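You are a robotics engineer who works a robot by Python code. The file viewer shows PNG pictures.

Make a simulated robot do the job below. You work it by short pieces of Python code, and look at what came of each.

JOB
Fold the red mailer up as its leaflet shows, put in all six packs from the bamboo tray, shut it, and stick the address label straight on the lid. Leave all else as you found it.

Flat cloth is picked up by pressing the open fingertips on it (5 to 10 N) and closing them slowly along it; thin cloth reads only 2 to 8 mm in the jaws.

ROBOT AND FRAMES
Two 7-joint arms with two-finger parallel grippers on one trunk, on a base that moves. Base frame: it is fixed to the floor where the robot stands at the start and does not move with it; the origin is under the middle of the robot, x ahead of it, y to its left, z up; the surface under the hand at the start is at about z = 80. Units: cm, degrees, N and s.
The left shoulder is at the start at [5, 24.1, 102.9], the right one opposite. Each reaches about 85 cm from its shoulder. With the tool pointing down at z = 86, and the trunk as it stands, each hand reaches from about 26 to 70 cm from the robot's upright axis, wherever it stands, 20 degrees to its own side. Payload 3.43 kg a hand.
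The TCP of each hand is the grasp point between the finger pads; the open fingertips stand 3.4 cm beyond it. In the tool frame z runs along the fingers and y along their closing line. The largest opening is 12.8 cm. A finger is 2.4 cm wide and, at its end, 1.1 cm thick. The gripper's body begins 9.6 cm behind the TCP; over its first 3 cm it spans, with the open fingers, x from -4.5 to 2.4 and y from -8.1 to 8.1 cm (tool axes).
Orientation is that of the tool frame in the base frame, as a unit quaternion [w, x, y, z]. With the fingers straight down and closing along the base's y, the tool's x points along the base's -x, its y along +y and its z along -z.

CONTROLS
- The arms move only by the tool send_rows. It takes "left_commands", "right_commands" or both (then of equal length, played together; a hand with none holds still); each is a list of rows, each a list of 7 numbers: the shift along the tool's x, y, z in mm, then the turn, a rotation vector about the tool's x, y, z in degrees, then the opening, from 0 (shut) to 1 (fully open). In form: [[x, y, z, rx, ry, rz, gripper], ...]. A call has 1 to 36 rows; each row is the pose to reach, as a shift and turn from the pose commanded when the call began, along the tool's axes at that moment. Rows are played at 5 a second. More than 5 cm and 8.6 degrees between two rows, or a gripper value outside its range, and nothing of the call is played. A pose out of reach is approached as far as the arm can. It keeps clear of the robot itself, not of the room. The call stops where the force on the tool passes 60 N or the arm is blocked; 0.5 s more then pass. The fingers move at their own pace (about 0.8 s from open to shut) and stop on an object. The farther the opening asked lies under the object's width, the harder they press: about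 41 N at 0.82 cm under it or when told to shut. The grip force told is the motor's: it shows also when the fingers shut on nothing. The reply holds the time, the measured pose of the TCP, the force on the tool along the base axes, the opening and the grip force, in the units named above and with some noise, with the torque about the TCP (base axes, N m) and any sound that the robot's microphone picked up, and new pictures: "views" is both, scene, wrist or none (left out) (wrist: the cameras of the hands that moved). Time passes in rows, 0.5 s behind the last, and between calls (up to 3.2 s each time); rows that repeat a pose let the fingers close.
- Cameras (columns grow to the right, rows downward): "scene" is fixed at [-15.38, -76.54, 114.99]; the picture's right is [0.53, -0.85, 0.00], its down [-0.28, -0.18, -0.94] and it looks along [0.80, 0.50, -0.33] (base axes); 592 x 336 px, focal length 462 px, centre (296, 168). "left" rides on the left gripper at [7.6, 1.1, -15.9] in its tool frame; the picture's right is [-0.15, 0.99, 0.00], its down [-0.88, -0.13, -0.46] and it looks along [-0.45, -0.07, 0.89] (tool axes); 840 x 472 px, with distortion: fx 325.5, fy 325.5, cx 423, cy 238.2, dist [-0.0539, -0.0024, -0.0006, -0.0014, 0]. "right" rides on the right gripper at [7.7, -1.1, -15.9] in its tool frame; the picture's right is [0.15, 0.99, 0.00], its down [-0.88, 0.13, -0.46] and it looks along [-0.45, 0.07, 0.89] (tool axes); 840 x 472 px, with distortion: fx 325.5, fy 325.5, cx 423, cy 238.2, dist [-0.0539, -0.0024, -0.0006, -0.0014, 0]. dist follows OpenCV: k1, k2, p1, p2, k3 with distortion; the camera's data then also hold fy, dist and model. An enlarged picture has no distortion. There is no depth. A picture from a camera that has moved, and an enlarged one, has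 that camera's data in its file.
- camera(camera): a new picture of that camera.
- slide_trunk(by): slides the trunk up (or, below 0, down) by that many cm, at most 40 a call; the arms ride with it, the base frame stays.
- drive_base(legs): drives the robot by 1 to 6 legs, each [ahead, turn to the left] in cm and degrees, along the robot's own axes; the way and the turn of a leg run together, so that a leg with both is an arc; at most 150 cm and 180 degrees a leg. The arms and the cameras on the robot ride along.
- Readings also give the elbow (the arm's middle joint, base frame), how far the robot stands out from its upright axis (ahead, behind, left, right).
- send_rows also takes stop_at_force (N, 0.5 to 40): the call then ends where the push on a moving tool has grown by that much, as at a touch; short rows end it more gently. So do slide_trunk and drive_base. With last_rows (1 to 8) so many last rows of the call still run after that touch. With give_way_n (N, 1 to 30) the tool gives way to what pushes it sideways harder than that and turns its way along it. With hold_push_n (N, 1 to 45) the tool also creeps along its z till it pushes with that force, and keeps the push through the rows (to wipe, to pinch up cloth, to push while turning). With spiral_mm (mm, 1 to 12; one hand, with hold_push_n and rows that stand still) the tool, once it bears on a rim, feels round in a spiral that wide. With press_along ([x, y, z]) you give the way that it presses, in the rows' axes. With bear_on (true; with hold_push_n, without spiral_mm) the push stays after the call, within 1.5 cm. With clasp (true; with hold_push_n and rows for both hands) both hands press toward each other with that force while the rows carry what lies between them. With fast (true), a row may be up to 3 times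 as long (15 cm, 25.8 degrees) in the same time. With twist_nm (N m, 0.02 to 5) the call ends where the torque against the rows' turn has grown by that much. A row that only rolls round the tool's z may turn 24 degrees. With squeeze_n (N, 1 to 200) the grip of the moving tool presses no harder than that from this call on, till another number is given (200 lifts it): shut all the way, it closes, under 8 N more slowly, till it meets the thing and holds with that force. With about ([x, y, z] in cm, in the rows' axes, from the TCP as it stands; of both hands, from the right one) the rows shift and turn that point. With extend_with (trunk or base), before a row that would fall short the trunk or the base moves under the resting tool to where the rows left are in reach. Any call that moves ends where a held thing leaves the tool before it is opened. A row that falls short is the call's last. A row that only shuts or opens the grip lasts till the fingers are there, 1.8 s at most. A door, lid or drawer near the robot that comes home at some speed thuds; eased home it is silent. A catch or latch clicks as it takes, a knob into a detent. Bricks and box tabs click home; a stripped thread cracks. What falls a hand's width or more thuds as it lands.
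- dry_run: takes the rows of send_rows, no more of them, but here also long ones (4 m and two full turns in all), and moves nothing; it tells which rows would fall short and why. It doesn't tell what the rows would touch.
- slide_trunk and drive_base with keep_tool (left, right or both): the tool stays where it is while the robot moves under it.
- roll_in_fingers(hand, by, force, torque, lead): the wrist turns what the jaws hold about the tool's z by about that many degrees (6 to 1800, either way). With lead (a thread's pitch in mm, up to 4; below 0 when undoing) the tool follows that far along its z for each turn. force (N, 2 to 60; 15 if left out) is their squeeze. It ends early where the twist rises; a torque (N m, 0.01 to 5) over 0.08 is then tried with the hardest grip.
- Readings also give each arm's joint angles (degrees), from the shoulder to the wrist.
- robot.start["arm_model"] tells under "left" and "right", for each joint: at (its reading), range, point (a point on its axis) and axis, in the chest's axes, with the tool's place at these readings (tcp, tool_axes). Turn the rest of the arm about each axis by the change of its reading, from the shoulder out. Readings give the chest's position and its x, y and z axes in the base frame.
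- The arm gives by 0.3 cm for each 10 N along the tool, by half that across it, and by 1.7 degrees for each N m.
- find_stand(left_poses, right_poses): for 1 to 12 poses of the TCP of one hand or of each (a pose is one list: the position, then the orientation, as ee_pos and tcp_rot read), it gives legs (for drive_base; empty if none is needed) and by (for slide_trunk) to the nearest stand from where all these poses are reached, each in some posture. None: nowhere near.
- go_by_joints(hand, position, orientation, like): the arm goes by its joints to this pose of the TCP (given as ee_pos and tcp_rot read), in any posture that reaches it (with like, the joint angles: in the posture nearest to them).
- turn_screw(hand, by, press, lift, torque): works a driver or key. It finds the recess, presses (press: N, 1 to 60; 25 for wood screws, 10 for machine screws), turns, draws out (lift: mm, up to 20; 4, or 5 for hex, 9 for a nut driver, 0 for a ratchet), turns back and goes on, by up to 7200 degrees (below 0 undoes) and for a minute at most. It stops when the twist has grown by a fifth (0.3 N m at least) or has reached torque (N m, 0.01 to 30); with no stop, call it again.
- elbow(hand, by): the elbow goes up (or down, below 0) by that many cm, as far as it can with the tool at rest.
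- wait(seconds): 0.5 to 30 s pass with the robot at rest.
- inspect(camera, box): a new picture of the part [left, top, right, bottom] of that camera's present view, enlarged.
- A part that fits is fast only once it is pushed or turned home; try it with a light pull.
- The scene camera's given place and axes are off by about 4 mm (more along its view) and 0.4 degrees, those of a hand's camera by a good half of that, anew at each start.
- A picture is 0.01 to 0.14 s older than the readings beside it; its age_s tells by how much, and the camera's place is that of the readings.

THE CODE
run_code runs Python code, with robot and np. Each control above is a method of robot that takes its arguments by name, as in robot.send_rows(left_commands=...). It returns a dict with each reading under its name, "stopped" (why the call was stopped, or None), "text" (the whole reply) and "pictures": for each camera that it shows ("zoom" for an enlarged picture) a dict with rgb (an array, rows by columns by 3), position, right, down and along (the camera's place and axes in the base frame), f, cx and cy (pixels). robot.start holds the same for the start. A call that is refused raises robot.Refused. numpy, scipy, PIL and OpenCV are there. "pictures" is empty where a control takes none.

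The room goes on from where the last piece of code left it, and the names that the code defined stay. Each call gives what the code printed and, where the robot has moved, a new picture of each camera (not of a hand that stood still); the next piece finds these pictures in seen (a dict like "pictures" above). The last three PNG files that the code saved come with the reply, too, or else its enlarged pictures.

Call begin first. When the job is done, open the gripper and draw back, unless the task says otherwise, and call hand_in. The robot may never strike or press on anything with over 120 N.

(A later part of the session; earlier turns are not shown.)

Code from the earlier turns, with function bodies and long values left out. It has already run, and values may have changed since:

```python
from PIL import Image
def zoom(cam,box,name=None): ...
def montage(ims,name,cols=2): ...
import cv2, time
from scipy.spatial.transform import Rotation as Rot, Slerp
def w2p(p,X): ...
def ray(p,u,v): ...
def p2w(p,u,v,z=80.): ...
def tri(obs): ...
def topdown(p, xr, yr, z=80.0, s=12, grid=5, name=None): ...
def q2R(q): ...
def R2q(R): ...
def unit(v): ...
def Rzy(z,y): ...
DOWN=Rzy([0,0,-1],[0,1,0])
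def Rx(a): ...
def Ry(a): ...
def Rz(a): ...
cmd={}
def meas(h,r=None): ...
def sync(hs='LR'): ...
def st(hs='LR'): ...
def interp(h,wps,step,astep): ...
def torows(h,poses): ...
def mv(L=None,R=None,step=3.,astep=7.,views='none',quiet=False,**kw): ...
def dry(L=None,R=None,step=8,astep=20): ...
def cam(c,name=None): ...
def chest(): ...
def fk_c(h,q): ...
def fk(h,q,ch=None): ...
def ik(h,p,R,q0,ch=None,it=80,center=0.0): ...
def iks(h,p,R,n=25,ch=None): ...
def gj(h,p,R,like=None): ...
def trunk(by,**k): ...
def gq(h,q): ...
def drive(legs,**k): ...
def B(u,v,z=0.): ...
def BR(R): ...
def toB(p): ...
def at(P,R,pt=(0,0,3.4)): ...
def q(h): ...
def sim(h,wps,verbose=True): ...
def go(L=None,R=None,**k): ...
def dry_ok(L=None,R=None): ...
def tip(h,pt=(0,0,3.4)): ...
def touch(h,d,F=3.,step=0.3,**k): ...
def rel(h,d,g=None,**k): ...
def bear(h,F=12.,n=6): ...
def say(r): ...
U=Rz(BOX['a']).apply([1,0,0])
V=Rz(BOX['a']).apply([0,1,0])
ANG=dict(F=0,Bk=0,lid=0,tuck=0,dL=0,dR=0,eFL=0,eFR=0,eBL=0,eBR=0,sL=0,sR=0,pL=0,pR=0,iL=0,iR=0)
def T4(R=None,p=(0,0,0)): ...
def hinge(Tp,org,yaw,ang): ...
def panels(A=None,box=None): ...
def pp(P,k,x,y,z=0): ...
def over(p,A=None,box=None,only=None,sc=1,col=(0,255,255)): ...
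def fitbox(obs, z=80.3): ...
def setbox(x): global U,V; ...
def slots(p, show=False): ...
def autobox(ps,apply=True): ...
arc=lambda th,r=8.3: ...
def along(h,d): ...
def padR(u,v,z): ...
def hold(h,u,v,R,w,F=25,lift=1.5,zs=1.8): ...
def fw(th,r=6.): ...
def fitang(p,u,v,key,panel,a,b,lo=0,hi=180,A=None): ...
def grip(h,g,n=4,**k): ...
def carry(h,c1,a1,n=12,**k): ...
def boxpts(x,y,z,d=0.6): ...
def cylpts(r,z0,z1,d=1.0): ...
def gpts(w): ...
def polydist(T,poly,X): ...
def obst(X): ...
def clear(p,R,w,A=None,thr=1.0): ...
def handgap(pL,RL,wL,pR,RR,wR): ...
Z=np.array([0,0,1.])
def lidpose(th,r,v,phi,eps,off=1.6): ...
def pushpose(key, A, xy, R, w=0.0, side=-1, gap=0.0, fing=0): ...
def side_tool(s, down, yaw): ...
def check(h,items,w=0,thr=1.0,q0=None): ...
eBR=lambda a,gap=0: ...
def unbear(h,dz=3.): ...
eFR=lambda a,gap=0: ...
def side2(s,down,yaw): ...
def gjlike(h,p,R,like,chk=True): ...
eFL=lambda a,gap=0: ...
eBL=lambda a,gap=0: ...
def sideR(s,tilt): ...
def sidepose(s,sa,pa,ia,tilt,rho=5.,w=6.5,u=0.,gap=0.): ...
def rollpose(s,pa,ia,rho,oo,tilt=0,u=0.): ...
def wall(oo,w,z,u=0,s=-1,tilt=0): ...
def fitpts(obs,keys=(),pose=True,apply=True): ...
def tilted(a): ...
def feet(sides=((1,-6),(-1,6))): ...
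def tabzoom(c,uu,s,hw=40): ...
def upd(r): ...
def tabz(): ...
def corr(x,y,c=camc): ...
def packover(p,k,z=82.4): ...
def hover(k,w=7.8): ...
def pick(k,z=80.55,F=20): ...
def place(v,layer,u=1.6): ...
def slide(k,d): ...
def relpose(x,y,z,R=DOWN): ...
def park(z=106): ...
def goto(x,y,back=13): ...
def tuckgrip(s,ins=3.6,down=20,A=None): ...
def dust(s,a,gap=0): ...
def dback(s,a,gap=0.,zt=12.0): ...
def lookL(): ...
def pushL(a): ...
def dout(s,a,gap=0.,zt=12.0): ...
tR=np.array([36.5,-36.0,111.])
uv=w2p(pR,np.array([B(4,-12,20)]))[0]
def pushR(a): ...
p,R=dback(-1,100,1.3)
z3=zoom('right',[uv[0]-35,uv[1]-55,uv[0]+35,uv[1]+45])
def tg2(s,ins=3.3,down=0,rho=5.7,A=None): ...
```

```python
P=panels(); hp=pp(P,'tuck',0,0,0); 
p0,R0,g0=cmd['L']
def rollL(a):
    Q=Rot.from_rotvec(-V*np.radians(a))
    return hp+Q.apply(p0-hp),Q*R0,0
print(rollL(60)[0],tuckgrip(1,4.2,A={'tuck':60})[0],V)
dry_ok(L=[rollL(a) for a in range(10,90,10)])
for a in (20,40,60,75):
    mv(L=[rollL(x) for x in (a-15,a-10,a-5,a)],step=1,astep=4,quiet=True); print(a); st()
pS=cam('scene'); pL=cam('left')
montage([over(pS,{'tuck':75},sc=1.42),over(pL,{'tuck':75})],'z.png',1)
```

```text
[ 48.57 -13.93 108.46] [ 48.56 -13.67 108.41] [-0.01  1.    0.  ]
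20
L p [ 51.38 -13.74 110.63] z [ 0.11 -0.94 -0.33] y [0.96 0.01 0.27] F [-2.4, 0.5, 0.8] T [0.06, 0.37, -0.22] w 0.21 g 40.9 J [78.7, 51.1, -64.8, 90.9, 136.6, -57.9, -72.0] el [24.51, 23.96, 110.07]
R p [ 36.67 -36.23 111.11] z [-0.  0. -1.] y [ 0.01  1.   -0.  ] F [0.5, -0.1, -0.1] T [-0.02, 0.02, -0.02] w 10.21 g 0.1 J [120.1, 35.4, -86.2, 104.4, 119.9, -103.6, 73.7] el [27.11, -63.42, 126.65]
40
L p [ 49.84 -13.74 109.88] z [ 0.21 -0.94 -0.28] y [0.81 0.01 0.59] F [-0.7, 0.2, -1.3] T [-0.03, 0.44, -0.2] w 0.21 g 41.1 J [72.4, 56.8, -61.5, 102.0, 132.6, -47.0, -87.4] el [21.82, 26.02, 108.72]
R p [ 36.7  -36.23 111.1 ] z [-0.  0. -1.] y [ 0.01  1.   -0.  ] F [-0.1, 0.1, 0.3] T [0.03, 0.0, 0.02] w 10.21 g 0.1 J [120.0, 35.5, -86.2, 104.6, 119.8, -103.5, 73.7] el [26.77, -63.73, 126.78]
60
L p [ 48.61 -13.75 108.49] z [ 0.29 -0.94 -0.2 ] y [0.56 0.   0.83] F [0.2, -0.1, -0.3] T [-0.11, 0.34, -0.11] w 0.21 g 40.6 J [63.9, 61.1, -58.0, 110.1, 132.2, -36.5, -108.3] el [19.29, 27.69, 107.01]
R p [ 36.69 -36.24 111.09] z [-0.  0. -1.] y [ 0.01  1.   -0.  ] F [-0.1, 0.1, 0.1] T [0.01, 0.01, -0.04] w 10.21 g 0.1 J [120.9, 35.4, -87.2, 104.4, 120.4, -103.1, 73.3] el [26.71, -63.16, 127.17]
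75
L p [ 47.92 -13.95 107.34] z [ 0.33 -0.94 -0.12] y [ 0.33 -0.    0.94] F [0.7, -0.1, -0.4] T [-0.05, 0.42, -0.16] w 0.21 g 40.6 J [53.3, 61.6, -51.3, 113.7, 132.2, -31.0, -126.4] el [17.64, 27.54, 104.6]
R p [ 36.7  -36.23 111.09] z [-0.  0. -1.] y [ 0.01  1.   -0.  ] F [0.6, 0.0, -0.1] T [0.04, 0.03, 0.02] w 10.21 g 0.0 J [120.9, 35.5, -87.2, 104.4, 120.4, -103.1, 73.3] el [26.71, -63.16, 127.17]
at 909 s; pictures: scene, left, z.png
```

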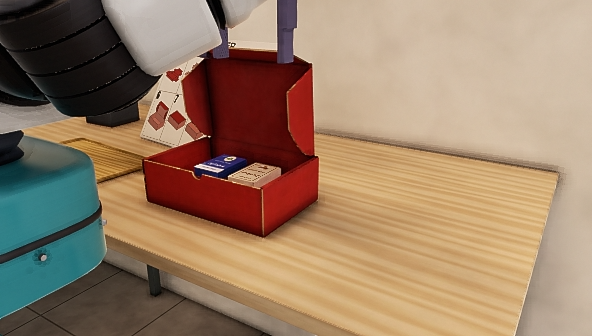

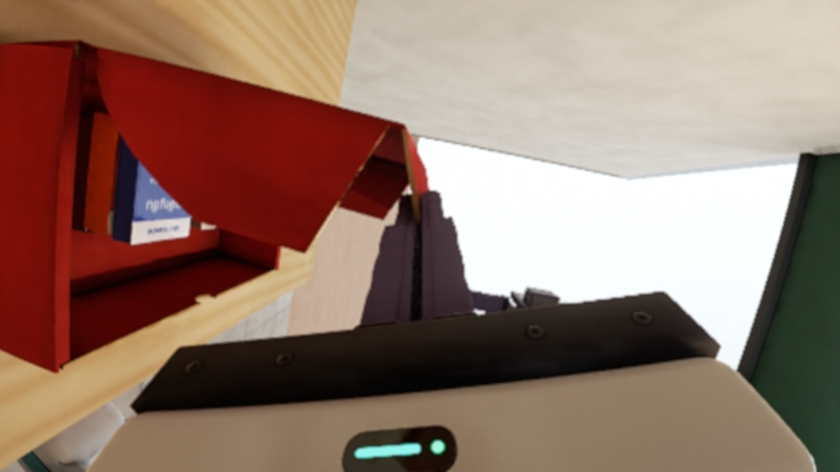

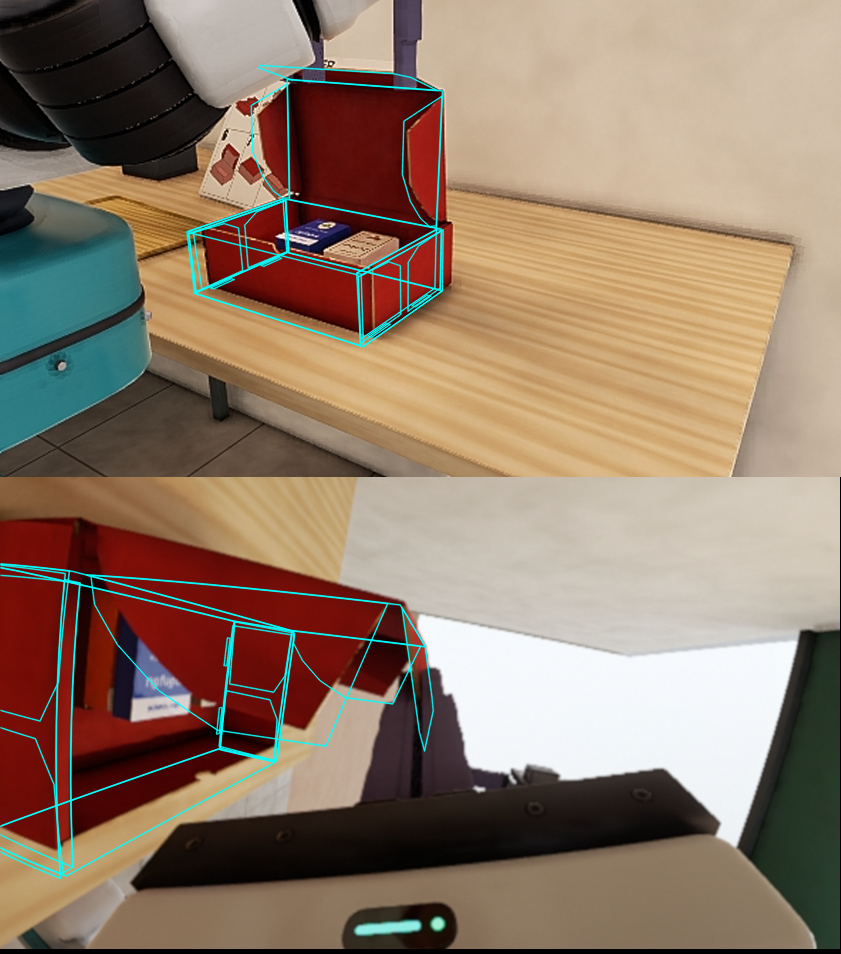

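```python
zr=zoom('right',[360,100,660,330]); zs=zoom('scene',[130,30,340,250]); zl=zoom('left',[0,20,480,400])
Image.fromarray(zr['rgb']).save('a.png'); Image.fromarray(cv2.resize(zs['rgb'],None,fx=2,fy=2,interpolation=cv2.INTER_CUBIC)).save('b.png'); Image.fromarray(zl['rgb']).save('c.png')
r=robot.wait(seconds=1); print(r['text'][:900])
```

```text
clock: 910.2
left_ee_pos: [47.89, -13.94, 107.35]
left_tcp_rot: [0.664, 0.707, 0.242, 0.009]
left_force: [-1.3, 0.4, 0.2]
left_mean force: [-0.54, 0.23, 0.16]
left_wrist_torque: [-0.06, 0.39, -0.1]
left_width: 0.21
left_finger_force: 40.5
left_joint angles: [53.3, 61.7, -51.3, 113.8, 132.2, -30.9, -126.3]
left_elbow: [17.64, 27.54, 104.6]
right_ee_pos: [36.69, -36.23, 111.09]
right_tcp_rot: [-0.001, 0.003, 1.0, 0.0]
right_force: [0.1, -0.2, -0.3]
right_mean force: [0.12, -0.25, -0.14]
right_wrist_torque: [0.02, 0.01, -0.01]
right_width: 10.21
right_finger_force: 0.1
right_joint angles: [120.9, 35.4, -87.2, 104.4, 120.4, -103.1, 73.3]
right_elbow: [26.71, -63.16, 127.17]
trunk travel left (down, up): [-30.6, 9.5]
robot x, y, heading: [-1.08, -23.16, 0.2]
stands out: [52.0, 28.0, 57.9, 46.3]
chest position: [-0.9, -22.91, 113.35]
chest axes: [[1.0, -0.0001, -0.0002], [0.0001, 1.0, 0.0], [0
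at 910 s; pictures: scene, a.png, b.png, c.png
```

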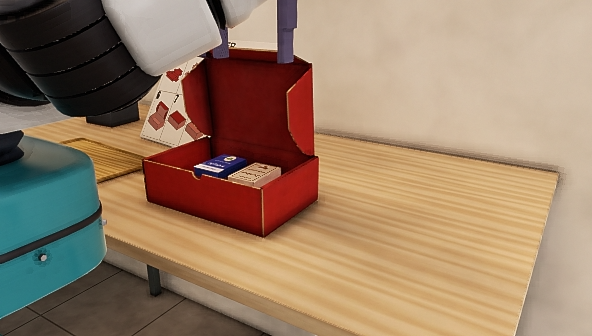

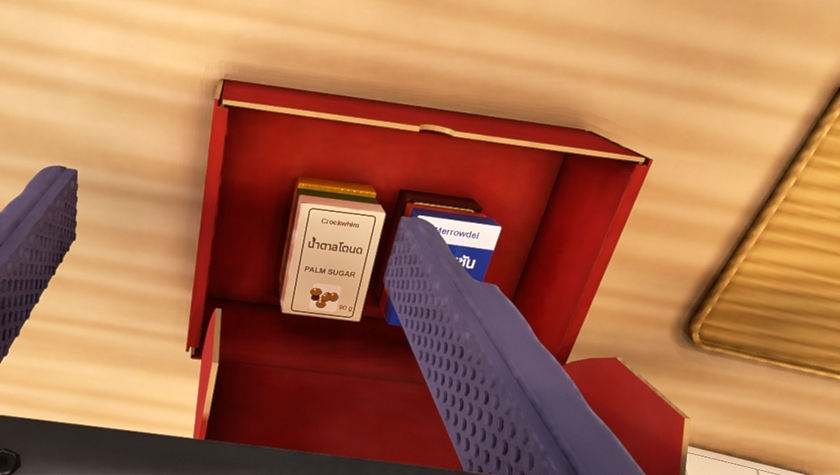

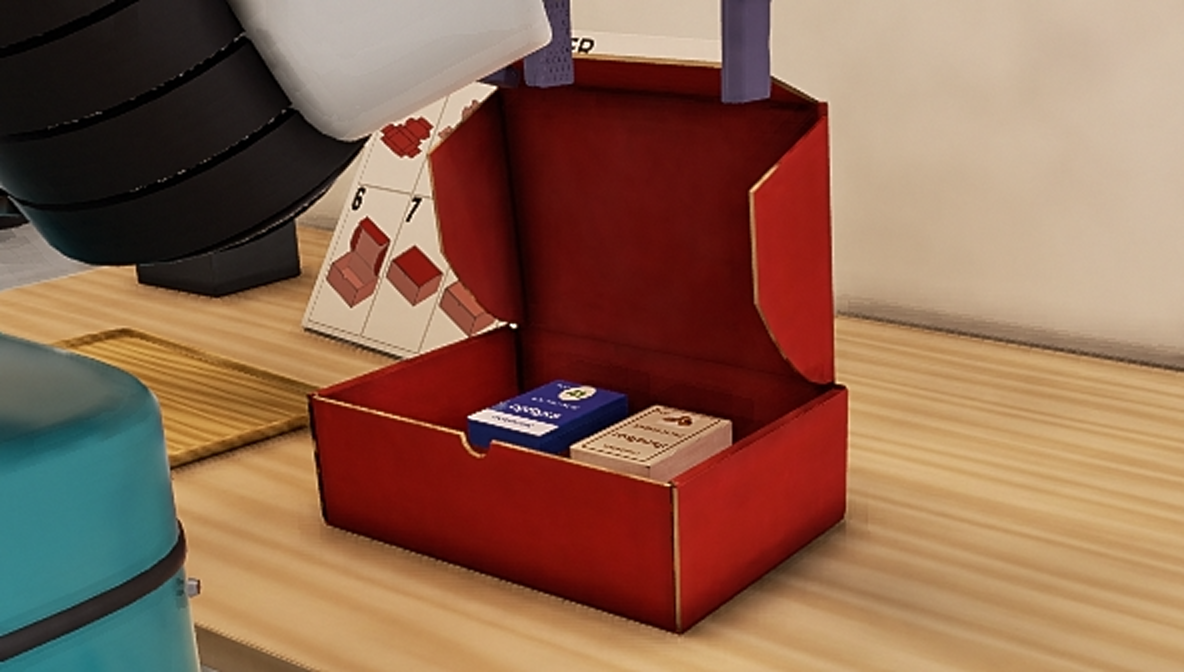

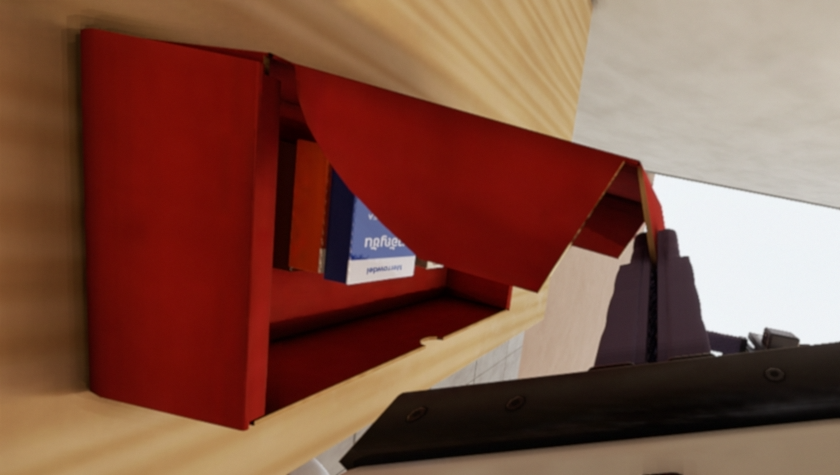

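```python
obs=[(zr,223,103,'F',(8.3,13,-0.15)),(zr,644,160,'F',(8.3,-13,-0.15)),(zr,189,350,'sR',(8.3,8.6,-0.15)),
(zl,248,428,'sL',(8.3,8.6,-0.15)),(zl,261,62,'sL',(8.3,-8.6,-0.15)),(zl,538,291,'dL',(7.4,-13.8,-0.15)),(zl,625,161,'dL',(0,-16.3,-0.15)),(zl,638,162,'lid',(16.9,12.25,-0.15))]
fitpts(obs,keys=('lid',))
ANG['tuck']=75-3-ANG['lid']
montage([over(zr),over(zl)],'z.png',1); print(ANG)
```

```text
fit [ 45.26 -24.06   0.89   4.96] res [0.23 0.18 0.35 0.39 0.38 0.29 0.22 0.19]
{'F': 90, 'Bk': 89, 'lid': np.float64(4.964212812723128), 'tuck': np.float64(67.03578718727687), 'dL': 94, 'dR': 94.5, 'eFL': 89, 'eFR': 91, 'eBL': 90, 'eBR': 88, 'sL': 90, 'sR': 90, 'pL': 90, 'pR': 90, 'iL': 90, 'iR': 90}
at 910 s; pictures: z.png
```

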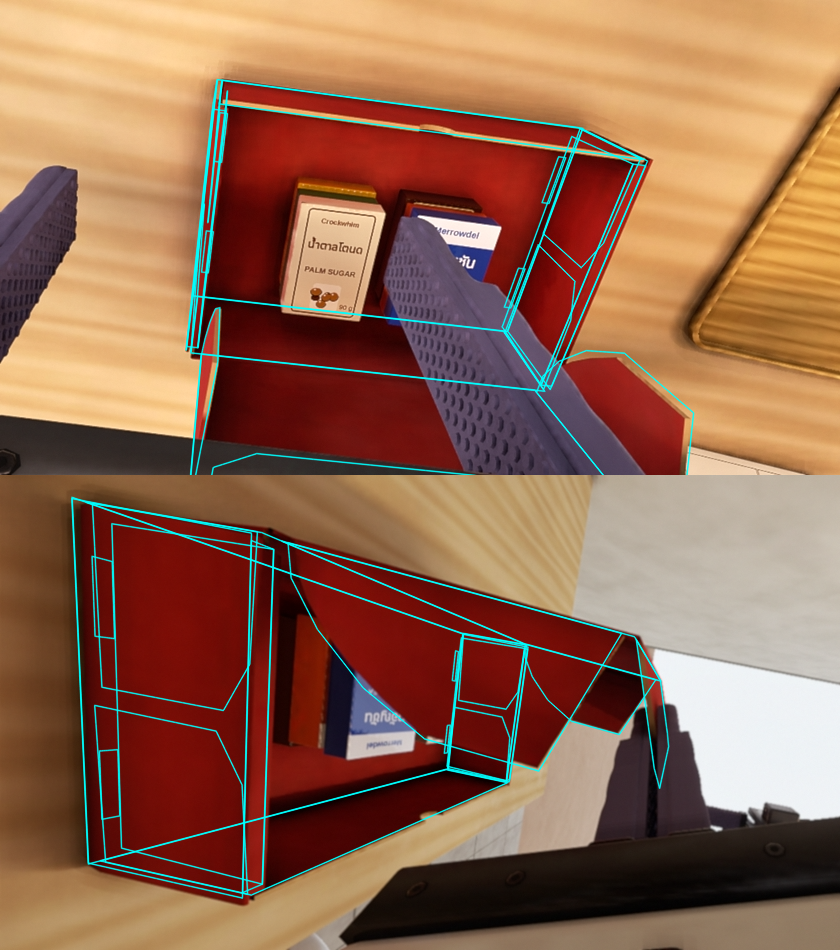

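```python
mv(L=[rollL(x) for x in (80,85,90,93)],step=1,astep=3,quiet=True); st()
zl=zoom('left',[0,20,480,400]); zs=zoom('scene',[130,30,340,250])
ANG['tuck']+=18
montage([over(zl),over(zs,sc=1.42)],'z.png',1)
```

```text
L p [ 47.45 -13.83 105.79] z [ 0.36 -0.93 -0.01] y [ 0.02 -0.    1.  ] F [0.5, 0.3, -0.1] T [0.04, 0.36, -0.11] w 0.21 g 40.6 J [36.9, 57.2, -38.5, 114.2, 132.8, -30.1, -151.5] el [16.0, 26.44, 100.16]
R p [ 36.69 -36.21 111.11] z [-0.  0. -1.] y [ 0.01  1.   -0.  ] F [-0.3, 0.0, -0.5] T [-0.03, 0.01, -0.01] w 10.21 g 0.0 J [120.9, 35.5, -87.2, 104.4, 120.4, -103.0, 73.3] el [26.71, -63.16, 127.17]
at 912 s; pictures: scene, left, z.png
```

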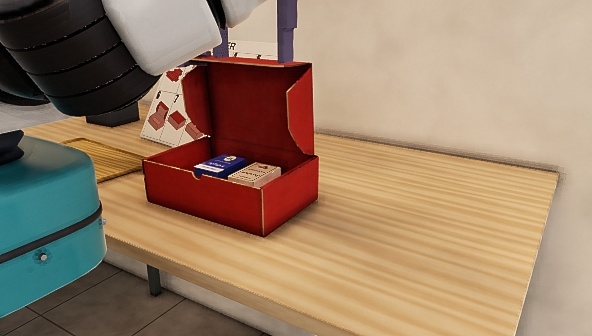

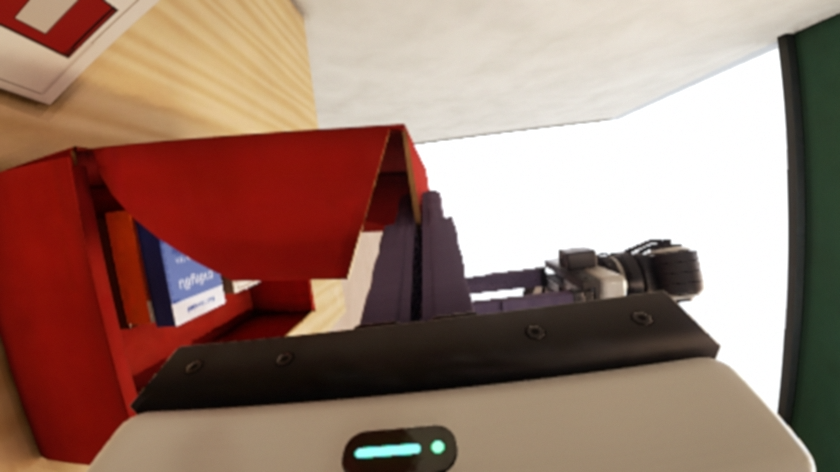

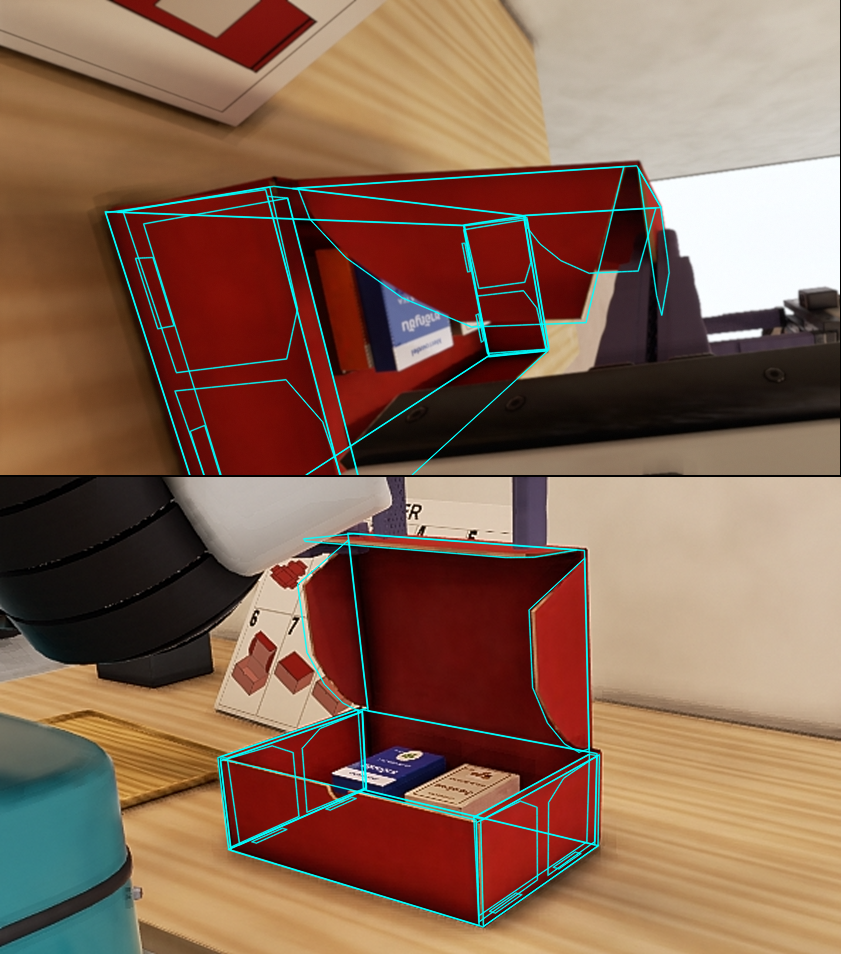

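```python
mv(L=[rollL(x) for x in (96,98)],step=1,astep=2,quiet=True); st()
for a in (88,78,70,62,55):
    r=mv(L=[rollL(a)]*3,step=1,astep=4,quiet=True); r=robot.wait(seconds=0.6)
    print(a,r['left_mean force'] if 'left_mean force' in r else r['left_force'],r['left_wrist_torque'])
    if r['left_wrist_torque'][1]<0.05: break
zl=zoom('left',[0,20,480,400]); zs=zoom('scene',[130,30,340,250])
ANG['tuck']=a-8
montage([over(zl),over(zs,sc=1.42)],'z.png',1)
```

```text
L p [ 47.51 -13.88 105.33] z [ 0.36 -0.93  0.02] y [-0.07 -0.01  1.  ] F [-0.7, 0.3, 0.7] T [0.02, 0.32, -0.15] w 0.21 g 41.1 J [30.6, 53.0, -31.7, 113.8, 128.0, -32.7, -155.1] el [15.22, 25.26, 97.61]
R p [ 36.69 -36.23 111.09] z [-0.  0. -1.] y [ 0.01  1.   -0.  ] F [-0.1, 0.1, -0.1] T [0.0, 0.02, -0.01] w 10.21 g 0.2 J [120.8, 35.5, -87.3, 104.6, 120.3, -102.8, 73.4] el [26.72, -63.53, 127.05]
88 [-0.17, 0.3, -0.06] [-0.1, 0.24, 0.03]
78 [0.28, 0.36, 0.13] [-0.03, 0.18, -0.02]
70 [0.53, 0.24, -0.26] [-0.05, 0.14, 0.06]
62 [0.42, 0.23, 0.04] [-0.04, 0.15, 0.1]
55 [0.56, 0.81, 0.39] [0.06, 0.07, 0.06]
at 921 s; pictures: scene, left, z.png
```

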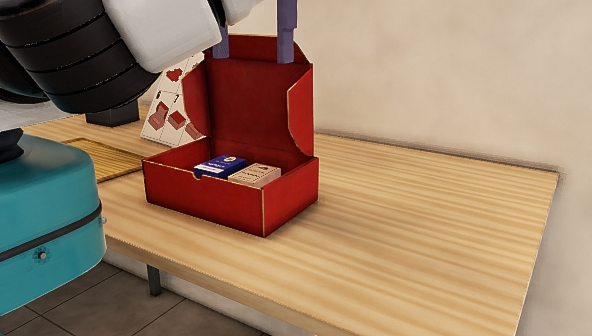

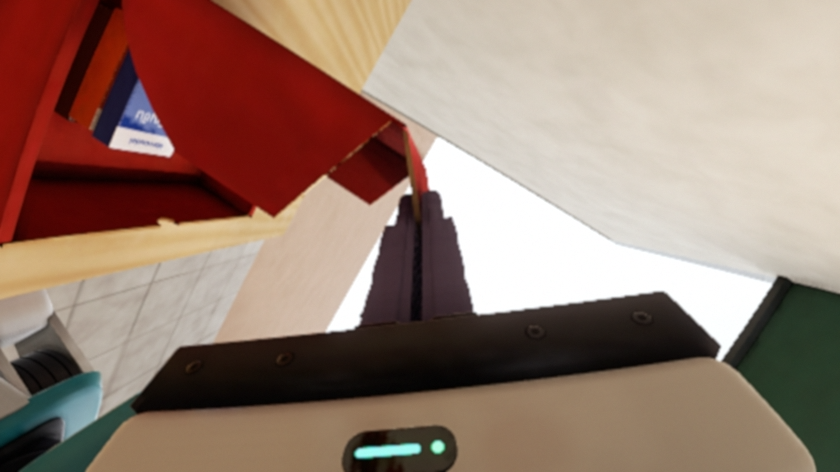

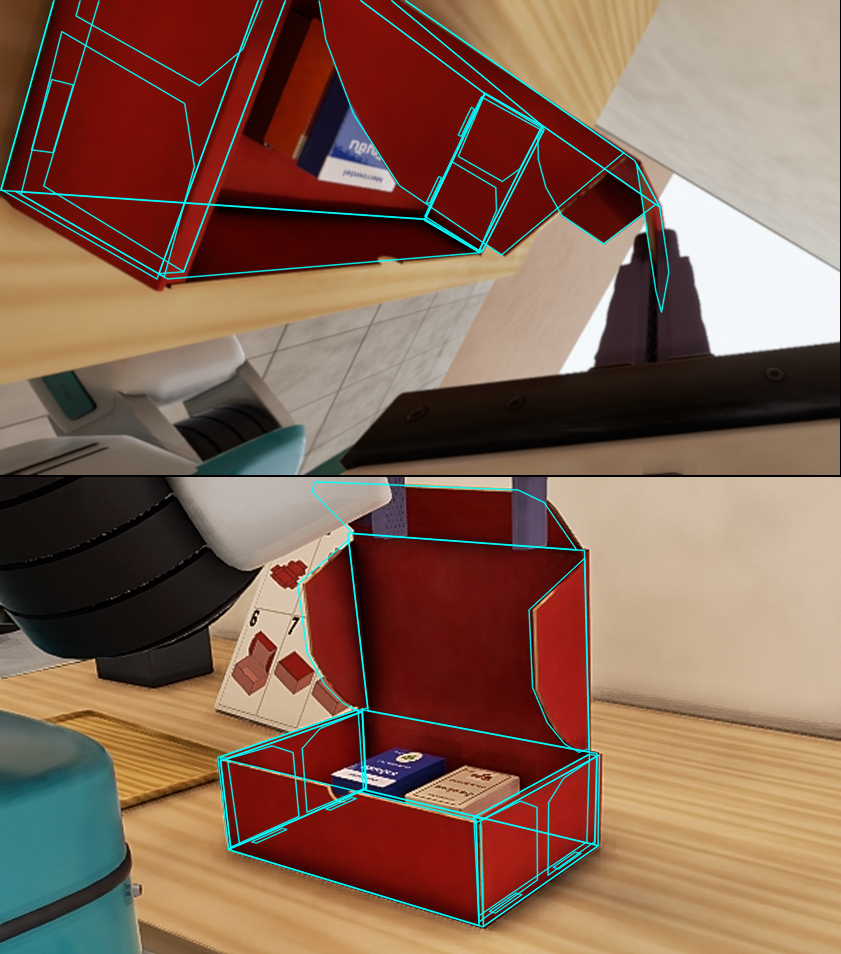

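```python
mv(L=[rollL(48)],step=1,astep=4,quiet=True)
grip('L',0.25,4)
p,R,g=cmd['L']
go(L=[(p+V*11+Z*1.5,R,0.25)]); st()
pL=cam('left'); zs=zoom('scene',[130,30,340,250])
montage([over(pL,{'tuck':42,'lid':2}),over(zs,{'tuck':42,'lid':2},sc=1.42)],'z.png',1)
```

```text
L p [ 48.87  -2.99 110.73] z [ 0.25 -0.94 -0.25] y [0.71 0.01 0.7 ] F [0.2, 0.9, -0.2] T [0.01, -0.03, 0.01] w 3.2 g 0.2 J [57.5, 67.0, -42.7, 98.1, 140.2, -59.5, -104.8] el [16.29, 28.92, 107.44]
R p [ 36.68 -36.24 111.1 ] z [-0.  0. -1.] y [ 0.01  1.   -0.  ] F [-0.3, 0.3, -0.1] T [0.0, 0.03, -0.01] w 10.21 g 0.1 J [120.8, 35.5, -87.3, 104.6, 120.3, -102.9, 73.4] el [26.72, -63.53, 127.05]
at 925 s; pictures: scene, left, z.png
```

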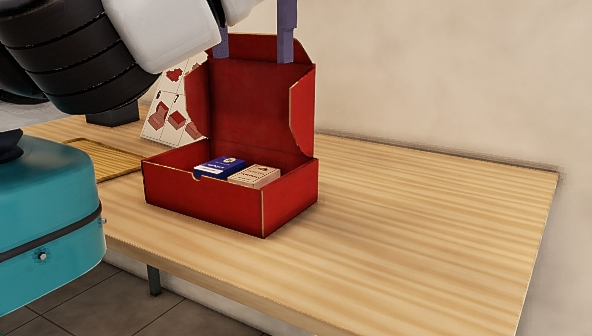

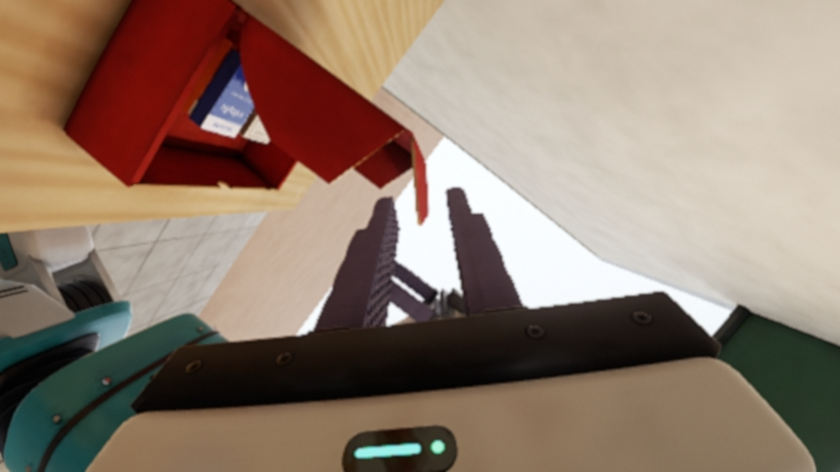

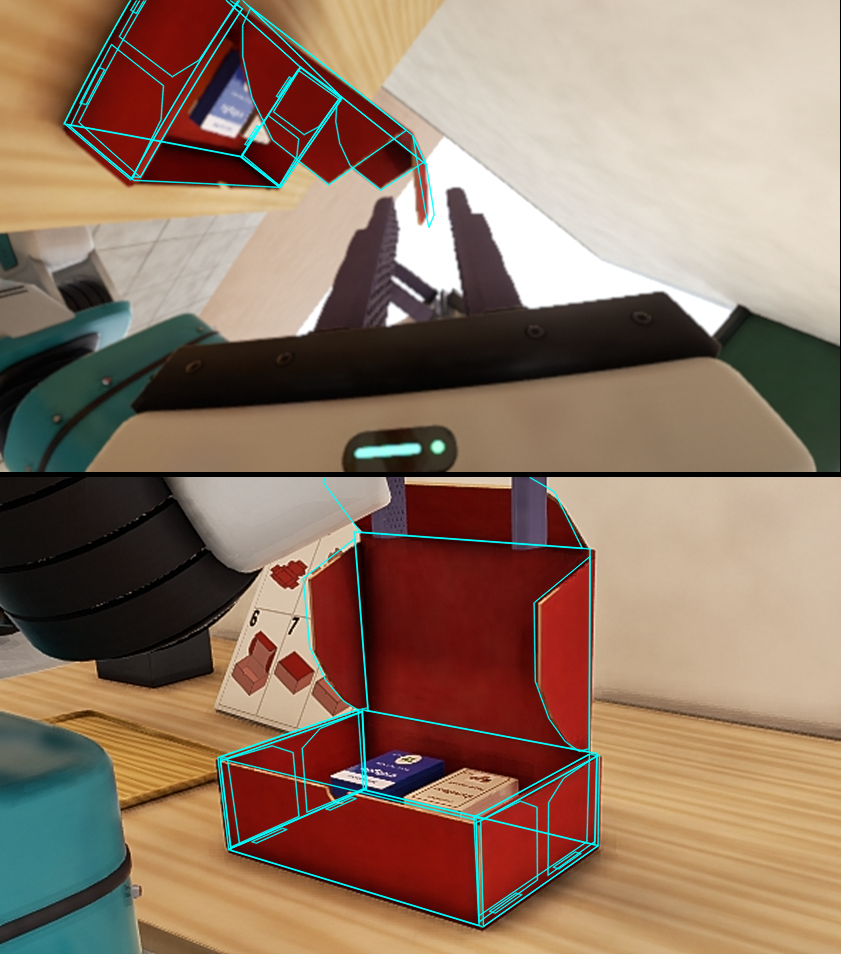

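```python
ANG['tuck']=46; ANG['lid']=2
zr=zoom('right',[360,100,660,330]); Image.fromarray(over(zr,sc=1.5,only=['F','sL','sR','Bk'])).save('a.png')
WV=6.0
def AA(al,ps): return {'lid':180-ANG['Bk']-al,'tuck':ps}
def vgrip(al,ps,rho=4.6,w=WV,gapA=0.15,v=0.,tilt=None,up=0.):
    P=panels(AA(al,ps)); slope=ps-al
    nL=-P['lid'][0][:3,2]; cL=pp(P,'lid',16.9,v,-0.3)
    def mk(t):
        d=-Z*np.cos(np.radians(t))+U*np.sin(np.radians(t)); e=U*np.cos(np.radians(t))+Z*np.sin(np.radians(t))
        R=Rzy(d,-e)     # tool y toward the front finger, camera on the right
        if slope-t>=0: b=pp(P,'tuck',rho,v,-0.3)
        else: b=pp(P,'tuck',rho+1.1,v,-0.3)+e*1.1
        a=b+e*w
        return b,a,R
    if tilt is None:
        ts=np.arange(0,50,0.25); t=0
        if al<60:
            for t in ts:
                b,a,R=mk(t)
                if (a-cL)@nL>=gapA: break
    else: t=tilt
    b,a,R=mk(t)
    vgrip.t=t; vgrip.a=a; vgrip.b=b
    return at((a+b)/2+Z*up,R),R
PATH=[(89,46),(86,57),(75,62),(60,65),(48,68),(42,78),(36,90),(31,100),(27.5,107),(23,107),(19.5,107)]
print(vgrip(89,46)[1].apply([1,0,0]))
qq=q('R')
for al,ps in PATH:
    p,R=vgrip(al,ps); qq,e,m=ik('R',p,R,qq,center=0.2)
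    print(al,ps,vgrip.t,'B',toB(vgrip.b),'A',toB(vgrip.a),'tip',toB(pp(panels(AA(al,ps)),'tuck',7.6,0,-0.3)),np.round(qq),round(e,2),round(m),clear(p,R,WV,AA(al,ps),0.8))
print()
for dn,yaw,roll in ((20,0,90),(20,0,-90),(20,-8,90),(20,-8,-90),(30,-10,0),(45,-15,0)):
    R=side2(1,dn,yaw)*Rz(roll); p=at(B(10.3,0,5.5),R)
    qq,e,m=ik('L',p,R,q('L'),center=0.2)
    print(dn,yaw,roll,'cam',toB(p+R.apply([7.6,1.1,-15.9])),np.round(qq),round(e,2),round(m),[clear(p,R,0,AA(*a),1.5) for a in (PATH[0],PATH[4])],min(handgap(p,R,0,*vgrip(*a),WV) for a in PATH))
```

```text
[ 0.02 -1.    0.  ]
89 46 0 B [ 5.64  0.   29.6 ] A [11.64  0.   29.6 ] tip [ 3.15 -0.   30.9 ] [ 115.   -6.  -91.   33.  107. -109.  -49.] 0.0 6 f+/tuck:0.0
86 57 0 B [ 3.88 -0.   28.48] A [ 9.88 -0.   28.48] tip [ 1.11 -0.   29.4 ] [ 116.   -1.  -93.   46.  111. -105.  -42.] 0.0 10 f+/tuck:0.0
75 62 0 B [ 0.03 -0.   26.5 ] A [ 6.03 -0.   26.5 ] tip [-2.92 -0.   26.92] [ 116.    6.  -94.   64.  114. -101.  -31.] 0.0 14 f+/tuck:0.0
60 65 0 B [-4.26  0.   23.13] A [ 1.74 -0.   23.13] tip [-7.25 -0.   22.87] [115.  12. -93.  81. 114. -96. -21.] 0.0 19 f+/tuck:0.0
48 68 2.25 B [-6.94  0.   19.87] A [-0.94 -0.   20.1 ] tip [-9.76 -0.   18.84] [113.  15. -93.  93. 110. -91. -13.] 0.0 24 f+/tuck:0.0 f-/lid:0.2
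42 78 12.75 B [-7.66 -0.   17.45] A [-1.81 -0.   18.77] tip [-10.09  -0.    15.68] [114.  17. -95. 107. 100. -85.  -2.] 0.0 30 f+/tuck:0.0 f-/lid:0.2
36 90 21.5 B [-7.82 -0.   14.99] A [-2.24 -0.   17.19] tip [-9.59 -0.   12.56] [114.  17. -97. 116.  90. -83.   9.] 0.0 28 f+/tuck:0.0 f-/lid:0.2
31 100 26.25 B [-7.62 -0.   13.12] A [-2.24 -0.   15.77] tip [-8.69 -0.   10.32] [ 113.   16. -100.  121.   82.  -82.   15.] 0.0 23 f+/tuck:0.0 f-/lid:0.2
27.5 107 28.0 B [-7.33 -0.   11.93] A [-2.03 -0.   14.75] tip [-7.88 -0.    8.98] [ 112.   15. -101.  122.   78.  -82.   17.] 0.0 22 f+/tuck:0.0 f-/lid:0.2
23 107 32.5 B [-7.54 -0.   10.66] A [-2.48 -0.   13.88] tip [-7.85 -0.    7.68] [ 112.   13. -104.  126.   72.  -83.   24.] 0.0 18 f+/tuck:0.0 f-/lid:0.2
19.5 107 36.0 B [-7.64 -0.    9.66] A [-2.78 -0.   13.18] tip [-7.77 -0.    6.66] [ 111.   11. -106.  128.   67.  -84.   30.] 0.0 16 f+/F:0.4 f+/tuck:0.0 f-/lid:0.2

20 0 90 cam [17.9  17.76 13.13] [  43.   15.  -26.   62.   95.  -78. -167.] 0.0 5 ['f+/Bk:0.0 f+/lid:0.0 f+/dL:0.2 f+/pL:1.3 f+/iL:1.4 f-/Bk:0.0 f-/eBL:0.2 f-/lid:0.0 f-/dL:0.2 f-/sL:0.6 f-/pL:0.7 f-/iL:0.7 body/Bk:0.1 body/eBL:0.0 body/lid:0.0 body/dL:0.0 body/sL:0.0 body/pL:0.0 body/iL:0.2 wrist/leaflet:0.0', 'f+/Bk:0.0 f+/lid:0.0 f+/dL:1.0 f+/pL:1.3 f+/iL:1.4 f-/Bk:0.0 f-/eBL:0.2 f-/lid:0.0 f-/dL:0.4 f-/sL:0.6 f-/pL:0.7 f-/iL:0.7 body/Bk:0.1 body/eBL:0.0 body/lid:0.0 body/dL:0.0 body/sL:0.0 body/pL:0.0 body/iL:0.2 wrist/leaflet:0.0'] 10.3
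20 0 -90 cam [ 2.7  18.51 11.07] [ 45.  19. -35.  62. 104. -73.  12.] 0.0 42 ['f+/Bk:0.0 f+/eBL:0.2 f+/lid:0.0 f+/dL:0.2 f+/sL:0.6 f+/pL:0.7 f+/iL:0.7 f-/Bk:0.0 f-/lid:0.0 f-/dL:0.2 f-/pL:1.3 f-/iL:1.4 body/Bk:0.0 body/eBL:0.0 body/lid:0.0 body/dL:0.0 body/sL:0.0 body/pL:0.0 body/iL:0.2', 'f+/Bk:0.0 f+/eBL:0.2 f+/lid:0.0 f+/dL:0.4 f+/sL:0.6 f+/pL:0.7 f+/iL:0.7 f-/Bk:0.0 f-/lid:0.0 f-/dL:1.0 f-/pL:1.3 f-/iL:1.4 body/Bk:0.0 body/eBL:0.0 body/lid:0.1 body/dL:0.0 body/sL:0.0 body/pL:0.0 body/iL:0.2'] 11.2
20 -8 90 cam [20.3  16.53 13.13] [  51.   10.  -25.   46.   95.  -88. -172.] 1.73 0 ['f+/Bk:0.0 f+/lid:0.3 f-/Bk:0.1 f-/lid:1.0 body/Bk:0.1 body/eBL:0.0 body/lid:0.0 body/dL:0.0 body/sL:0.0 body/pL:0.1 body/iL:0.6 wrist/leaflet:0.0', 'f+/Bk:0.0 f+/lid:0.4 f-/Bk:0.1 f-/lid:1.1 body/Bk:0.1 body/eBL:0.0 body/lid:0.3 body/dL:0.2 body/sL:0.0 body/pL:0.1 body/iL:0.6 wrist/leaflet:0.0'] 11.3
20 -8 -90 cam [ 5.35 19.39 11.07] [ 53.  14. -37.  46. 106. -83.   2.] 0.0 32 ['f+/Bk:0.1 f+/lid:1.0 f-/Bk:0.0 f-/lid:0.3 body/Bk:0.6 body/eBL:0.9 body/lid:0.3 body/dL:0.6 body/sL:1.1 body/pL:1.4 body/iL:1.4 body/leaflet:0.0', 'f+/Bk:0.1 f+/lid:1.1 f-/Bk:0.0 f-/lid:0.4 body/Bk:0.6 body/eBL:0.9 body/lid:0.9 body/dL:1.1 body/sL:1.1 body/pL:1.4 body/iL:1.4 body/leaflet:0.0'] 12.0
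30 -10 0 cam [14.95 20.01  8.57] [ 59.  16. -45.  49. 104. -82. -82.] 0.0 33 ['f+/Bk:1.1 f-/Bk:0.0 f-/lid:0.0 body/Bk:1.3 body/lid:0.0 body/dL:0.0 body/sL:1.3 body/pL:1.0 body/iL:1.4 body/leaflet:0.0 wrist/leaflet:1.2', 'f+/Bk:1.1 f-/Bk:0.0 f-/lid:0.0 body/Bk:1.3 body/lid:0.0 body/dL:0.0 body/sL:1.3 body/pL:1.0 body/iL:1.4 body/leaflet:0.0 wrist/leaflet:1.2'] 10.4
45 -15 0 cam [16.29 18.09 13.77] [ 69.  14. -60.  49. 102. -83. -77.] 0.0 32 ['f+/Bk:1.0 f-/Bk:0.0 f-/lid:0.0 body/lid:0.0 body/dL:0.0 body/leaflet:0.0 wrist/lid:1.4', 'f+/Bk:1.0 f-/Bk:0.0 f-/lid:0.0 body/lid:0.2 body/dL:0.4 body/leaflet:0.0'] 8.1
at 925 s; pictures: a.png
```

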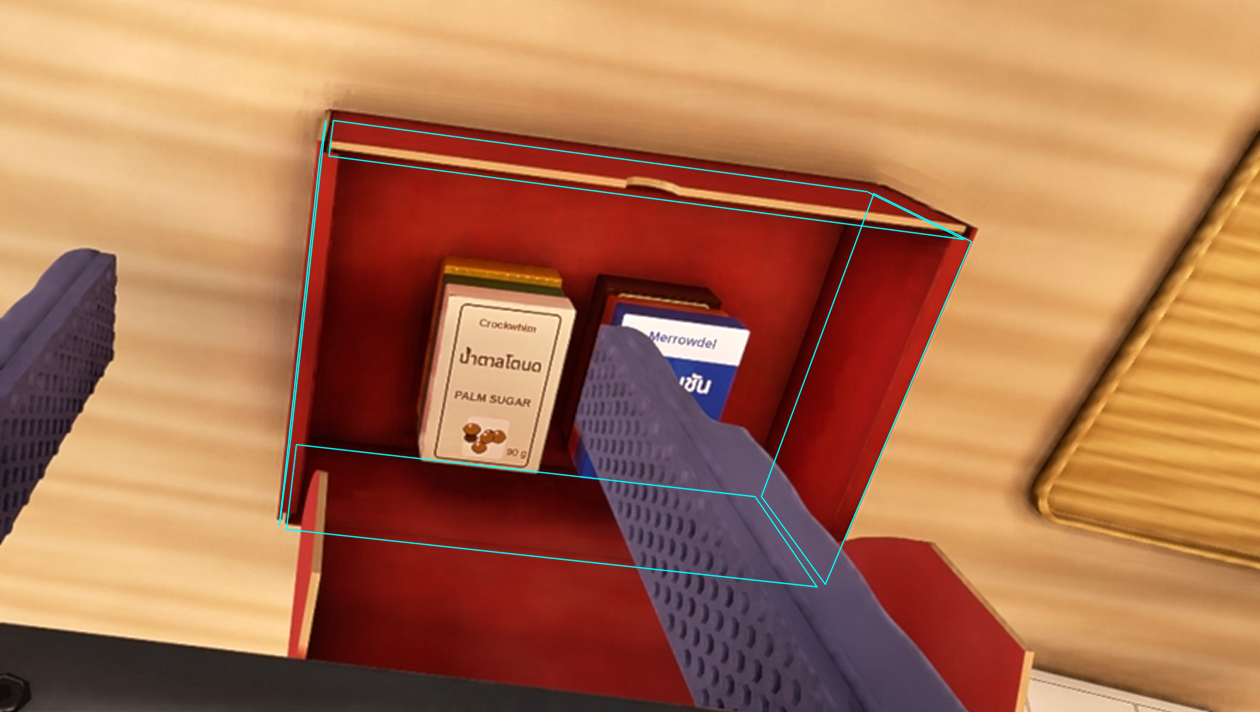

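```python
obs=[(zr,331/1.5,146/1.5,'F',(8.3,13,-0.15)),(zr,965/1.5,228/1.5,'F',(8.3,-13,-0.15)),(zr,281/1.5,519/1.5,'sR',(8.3,8.6,-0.15))]
x=fitpts(obs,apply=False)
setbox([x[0]+0.1,x[1]-0.25,x[2]])
_vg=vgrip
def vg(al,ps,**k):
    p,R=_vg(al,ps,**k); return p,R*Rz(180)
qq=np.array([116,10,-92,60,112,-100,130.])
for al,ps in PATH:
    p,R=vg(al,ps); qq,e,m=ik('L',p,R,qq,center=0.2)
    print(al,ps,vgrip.t,np.round(qq),round(e,2),round(m),fk('L',qq)[2][3],fk('L',qq)[2][5],clear(p,R,WV,AA(al,ps),0.8))
print(R.apply([1,0,0]))
qq=np.array([116,10,-92,60,112,-100,-30.])
for al,ps in PATH[::3]:
    p,R=_vg(al,ps); qq,e,m=ik('L',p,R,qq,center=0.2)
    print('alt',al,ps,vgrip.t,np.round(qq),round(e,2),round(m))
for dn,yaw,roll in ((20,-12,90),(20,-12,-90),(30,-15,90),(30,-15,-90),(15,-15,90),(15,-15,-90)):
    R=side2(-1,dn,yaw)*Rz(roll); p=at(B(10.3,0,5.5),R)
    qq,e,m=ik('R',p,R,np.array([60,20,-40,50,104,-80,0.]),center=0.2)
    print(dn,yaw,roll,'cam',toB(p+R.apply([7.7,-1.1,-15.9])),np.round(qq),round(e,2),round(m),[clear(p,R,0,AA(*a),1.5) for a in (PATH[0],PATH[4])],min(handgap(*vg(*a),WV,p,R,0) for a in PATH))
```

```text
fit [ 44.95 -24.     1.13] res [0.01 0.15 0.13]
89 46 0 [ 115.  -12.  -88.   26.  104. -110.  -48.] 0.0 5 [ 31.21  -7.2  125.91] [ 53.68 -24.07 136.6 ] f-/tuck:0.0
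86 57 0 [ 115.   -5.  -92.   41.  110. -106.  -40.] 0.0 9 [ 31.8   -3.65 126.49] [ 51.92 -24.11 135.48] f-/tuck:0.0
75 62 0 [ 116.    2.  -93.   61.  114. -101.  -29.] 0.0 14 [ 32.     0.36 126.94] [ 48.08 -24.18 133.5 ] f-/tuck:0.0
60 65 0 [115.   7. -93.  77. 114. -96. -18.] 0.0 19 [ 32.27   3.23 126.25] [ 43.79 -24.27 130.13] f-/tuck:0.0
48 68 2.25 [113.  10. -93.  89. 110. -91. -10.] 0.0 24 [ 32.51   4.72 125.37] [ 40.05 -24.34 126.96] f+/lid:0.2 f-/tuck:0.0
42 78 12.75 [114.  12. -95. 103. 101. -86.   1.] 0.0 29 [ 32.14   5.49 126.01] [ 34.36 -24.46 124.44] f+/lid:0.2 f-/tuck:0.0
36 90 21.5 [115.  11. -97. 112.  91. -83.  12.] 0.0 32 [ 32.14   5.05 126.14] [ 30.13 -24.54 121.21] f+/lid:0.2 f-/tuck:0.0
31 100 26.25 [ 114.    9. -100.  116.   84.  -82.   18.] 0.0 28 [ 32.43   4.35 125.68] [ 28.18 -24.58 118.66] f+/lid:0.2 f-/tuck:0.0
27.5 107 28.0 [ 113.    9. -101.  117.   80.  -82.   21.] 0.0 27 [ 32.74   4.   125.01] [ 27.7  -24.59 117.18] f+/lid:0.2 f-/tuck:0.0
23 107 32.5 [ 113.    6. -104.  121.   74.  -83.   27.] 0.0 23 [ 32.88   2.81 124.9 ] [ 25.54 -24.63 115.04] f+/lid:0.2 f-/tuck:0.0
19.5 107 36.0 [ 112.    4. -106.  123.   70.  -84.   33.] 0.0 21 [ 33.     1.65 124.68] [ 23.98 -24.66 113.26] f+/lid:0.2 f-/F:0.4 f-/tuck:0.0
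[-0.02  1.    0.  ]
alt 89 46 0 [ 115.  -12.  -89.   26.  105. -110.  132.] 0.0 5
alt 60 65 0 [ 122.    6. -102.   77.  122.  -89.  159.] 0.0 13
alt 36 90 21.5 [ 156.   -9. -132.  112.  133.  -39.  172.] 0.14 0
alt 23 107 32.5 [ 170.  -23. -138.  121.  147.  -13.  172.] 4.25 0
20 -12 90 cam [  6.62 -19.71  11.07] [ 60.  10. -36.  29. 105. -93.  -8.] 0.0 22 ['f+/Bk:0.0 f+/lid:0.5 f-/Bk:0.1 f-/lid:1.4 body/lid:1.0', 'f+/Bk:0.0 f+/lid:0.6 f-/Bk:0.1'] 12.4
20 -12 -90 cam [ 21.52 -15.77  13.13] [  59.    8.  -25.   29.   94.  -96. -172.] 5.3 0 ['f+/Bk:0.1 f+/lid:1.4 f-/Bk:0.0 f-/lid:0.5 body/Bk:0.3 body/eBR:0.2 body/lid:0.0 body/dR:0.0 body/sR:0.0 body/pR:0.3 body/iR:0.8', 'f+/Bk:0.1 f-/Bk:0.0 f-/lid:0.6 body/Bk:0.3 body/eBR:0.2 body/lid:0.7 body/dR:0.7 body/sR:0.0 body/pR:0.3 body/iR:0.8'] 11.7
30 -15 90 cam [  7.33 -18.67  14.2 ] [ 65.  12. -46.  34. 105. -92.  -3.] 0.0 23 ['f+/Bk:0.0 f+/lid:0.5 f-/Bk:0.1 f-/lid:1.2 body/lid:0.9', 'f+/Bk:0.0 f+/lid:0.7 f-/Bk:0.1 f-/lid:1.3'] 10.2
30 -15 -90 cam [ 21.92 -13.62  16.1 ] [  62.    9.  -35.   34.   95.  -95. -172.] 3.78 0 ['f+/Bk:0.1 f+/lid:1.2 f-/Bk:0.0 f-/lid:0.5 body/Bk:0.9 body/eBR:0.9 body/lid:0.0 body/dR:0.2 body/sR:0.8 body/pR:1.1', 'f+/Bk:0.1 f+/lid:1.3 f-/Bk:0.0 f-/lid:0.7 body/Bk:0.9 body/eBR:0.9 body/lid:1.3 body/dR:1.3 body/sR:0.8 body/pR:1.1'] 9.5
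15 -15 90 cam [  7.76 -20.28   9.43] [  62.    6.  -25.   19.   97. -100.  -15.] 1.01 15 ['f+/Bk:0.0 f+/lid:0.8 f-/Bk:0.1 body/table:1.0', 'f+/Bk:0.0 f+/lid:0.9 f-/Bk:0.1 body/table:1.0'] 13.1
15 -15 -90 cam [ 22.49 -15.74  11.56] [  67.    3.  -21.    8.   93. -100. -172.] 9.88 0 ['f+/Bk:0.1 f-/Bk:0.0 f-/lid:0.8 body/Bk:0.4 body/eBR:0.5 body/lid:0.0 body/dR:0.2 body/sR:0.6 body/pR:0.9 body/iR:1.2 body/table:1.0', 'f+/Bk:0.1 f-/Bk:0.0 f-/lid:0.9 body/Bk:0.4 body/eBR:0.5 body/lid:1.0 body/dR:1.0 body/sR:0.6 body/pR:0.9 body/iR:1.2 body/table:1.0'] 13.1
at 925 s; pictures: none, as the robot has not moved
```

```python
Rb=side2(-1,30,-14)*Rz(90)
pb=at(B(11.6,-0.3,5.2),Rb)
print(clear(pb,Rb,0,None,2.0))
path=[(np.array([40,-48,108.]),DOWN,0),(at(B(11.6,-22,14),Rb),Rb,0),(at(B(12,-10,8),Rb),Rb,0),(pb,Rb,0)]
sim('R',path)
for (pp_,R_,g) in interp('R',path,2,10): 
    c=clear(pp_,R_,0,None,1.5)
    if c: print(pp_,c)
print(dry_ok(R=path))
```

```text
f+/Bk:1.3 f+/lid:1.8 f-/Bk:1.4
sim R [ 68.   8. -44.  24. 103. -93.  -8.] minmargin 5 err 1.9 elbow [ 33.14 -49.99 102.95] wrist [ 62.75 -46.9   98.7 ]
[ 57.82 -33.63  88.77] f+/Bk:1.5
[ 57.72 -32.01  88.3 ] f+/Bk:1.4
[ 57.62 -30.4   87.83] f+/Bk:1.4
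[ 57.52 -28.78  87.37] f+/Bk:1.3 f-/Bk:1.5
[ 57.42 -27.17  86.9 ] f+/Bk:1.3 f-/Bk:1.4
DRY FAIL 18 right hand would fall short: row 11, 12, 13, 14 (row 11: the arm is stretched; short by 1.5 cm and 4.0 degrees; another posture of the arm reaches the last pose; with extend_with the robot looks for a place from which the rows are in reach)
Traceback (most recent call last):
  File "code148", line 9, in <module>
    print(dry_ok(R=path))
          ~~~~~~^^^^^^^^
  File "code18", line 20, in dry_ok
    print('DRY FAIL',n,r['text']); raise RuntimeError('dry fail')
                                   ^^^^^^^^^^^^^^^^^^^^^^^^^^^^^^
RuntimeError: dry fail
at 925 s; pictures: scene
```

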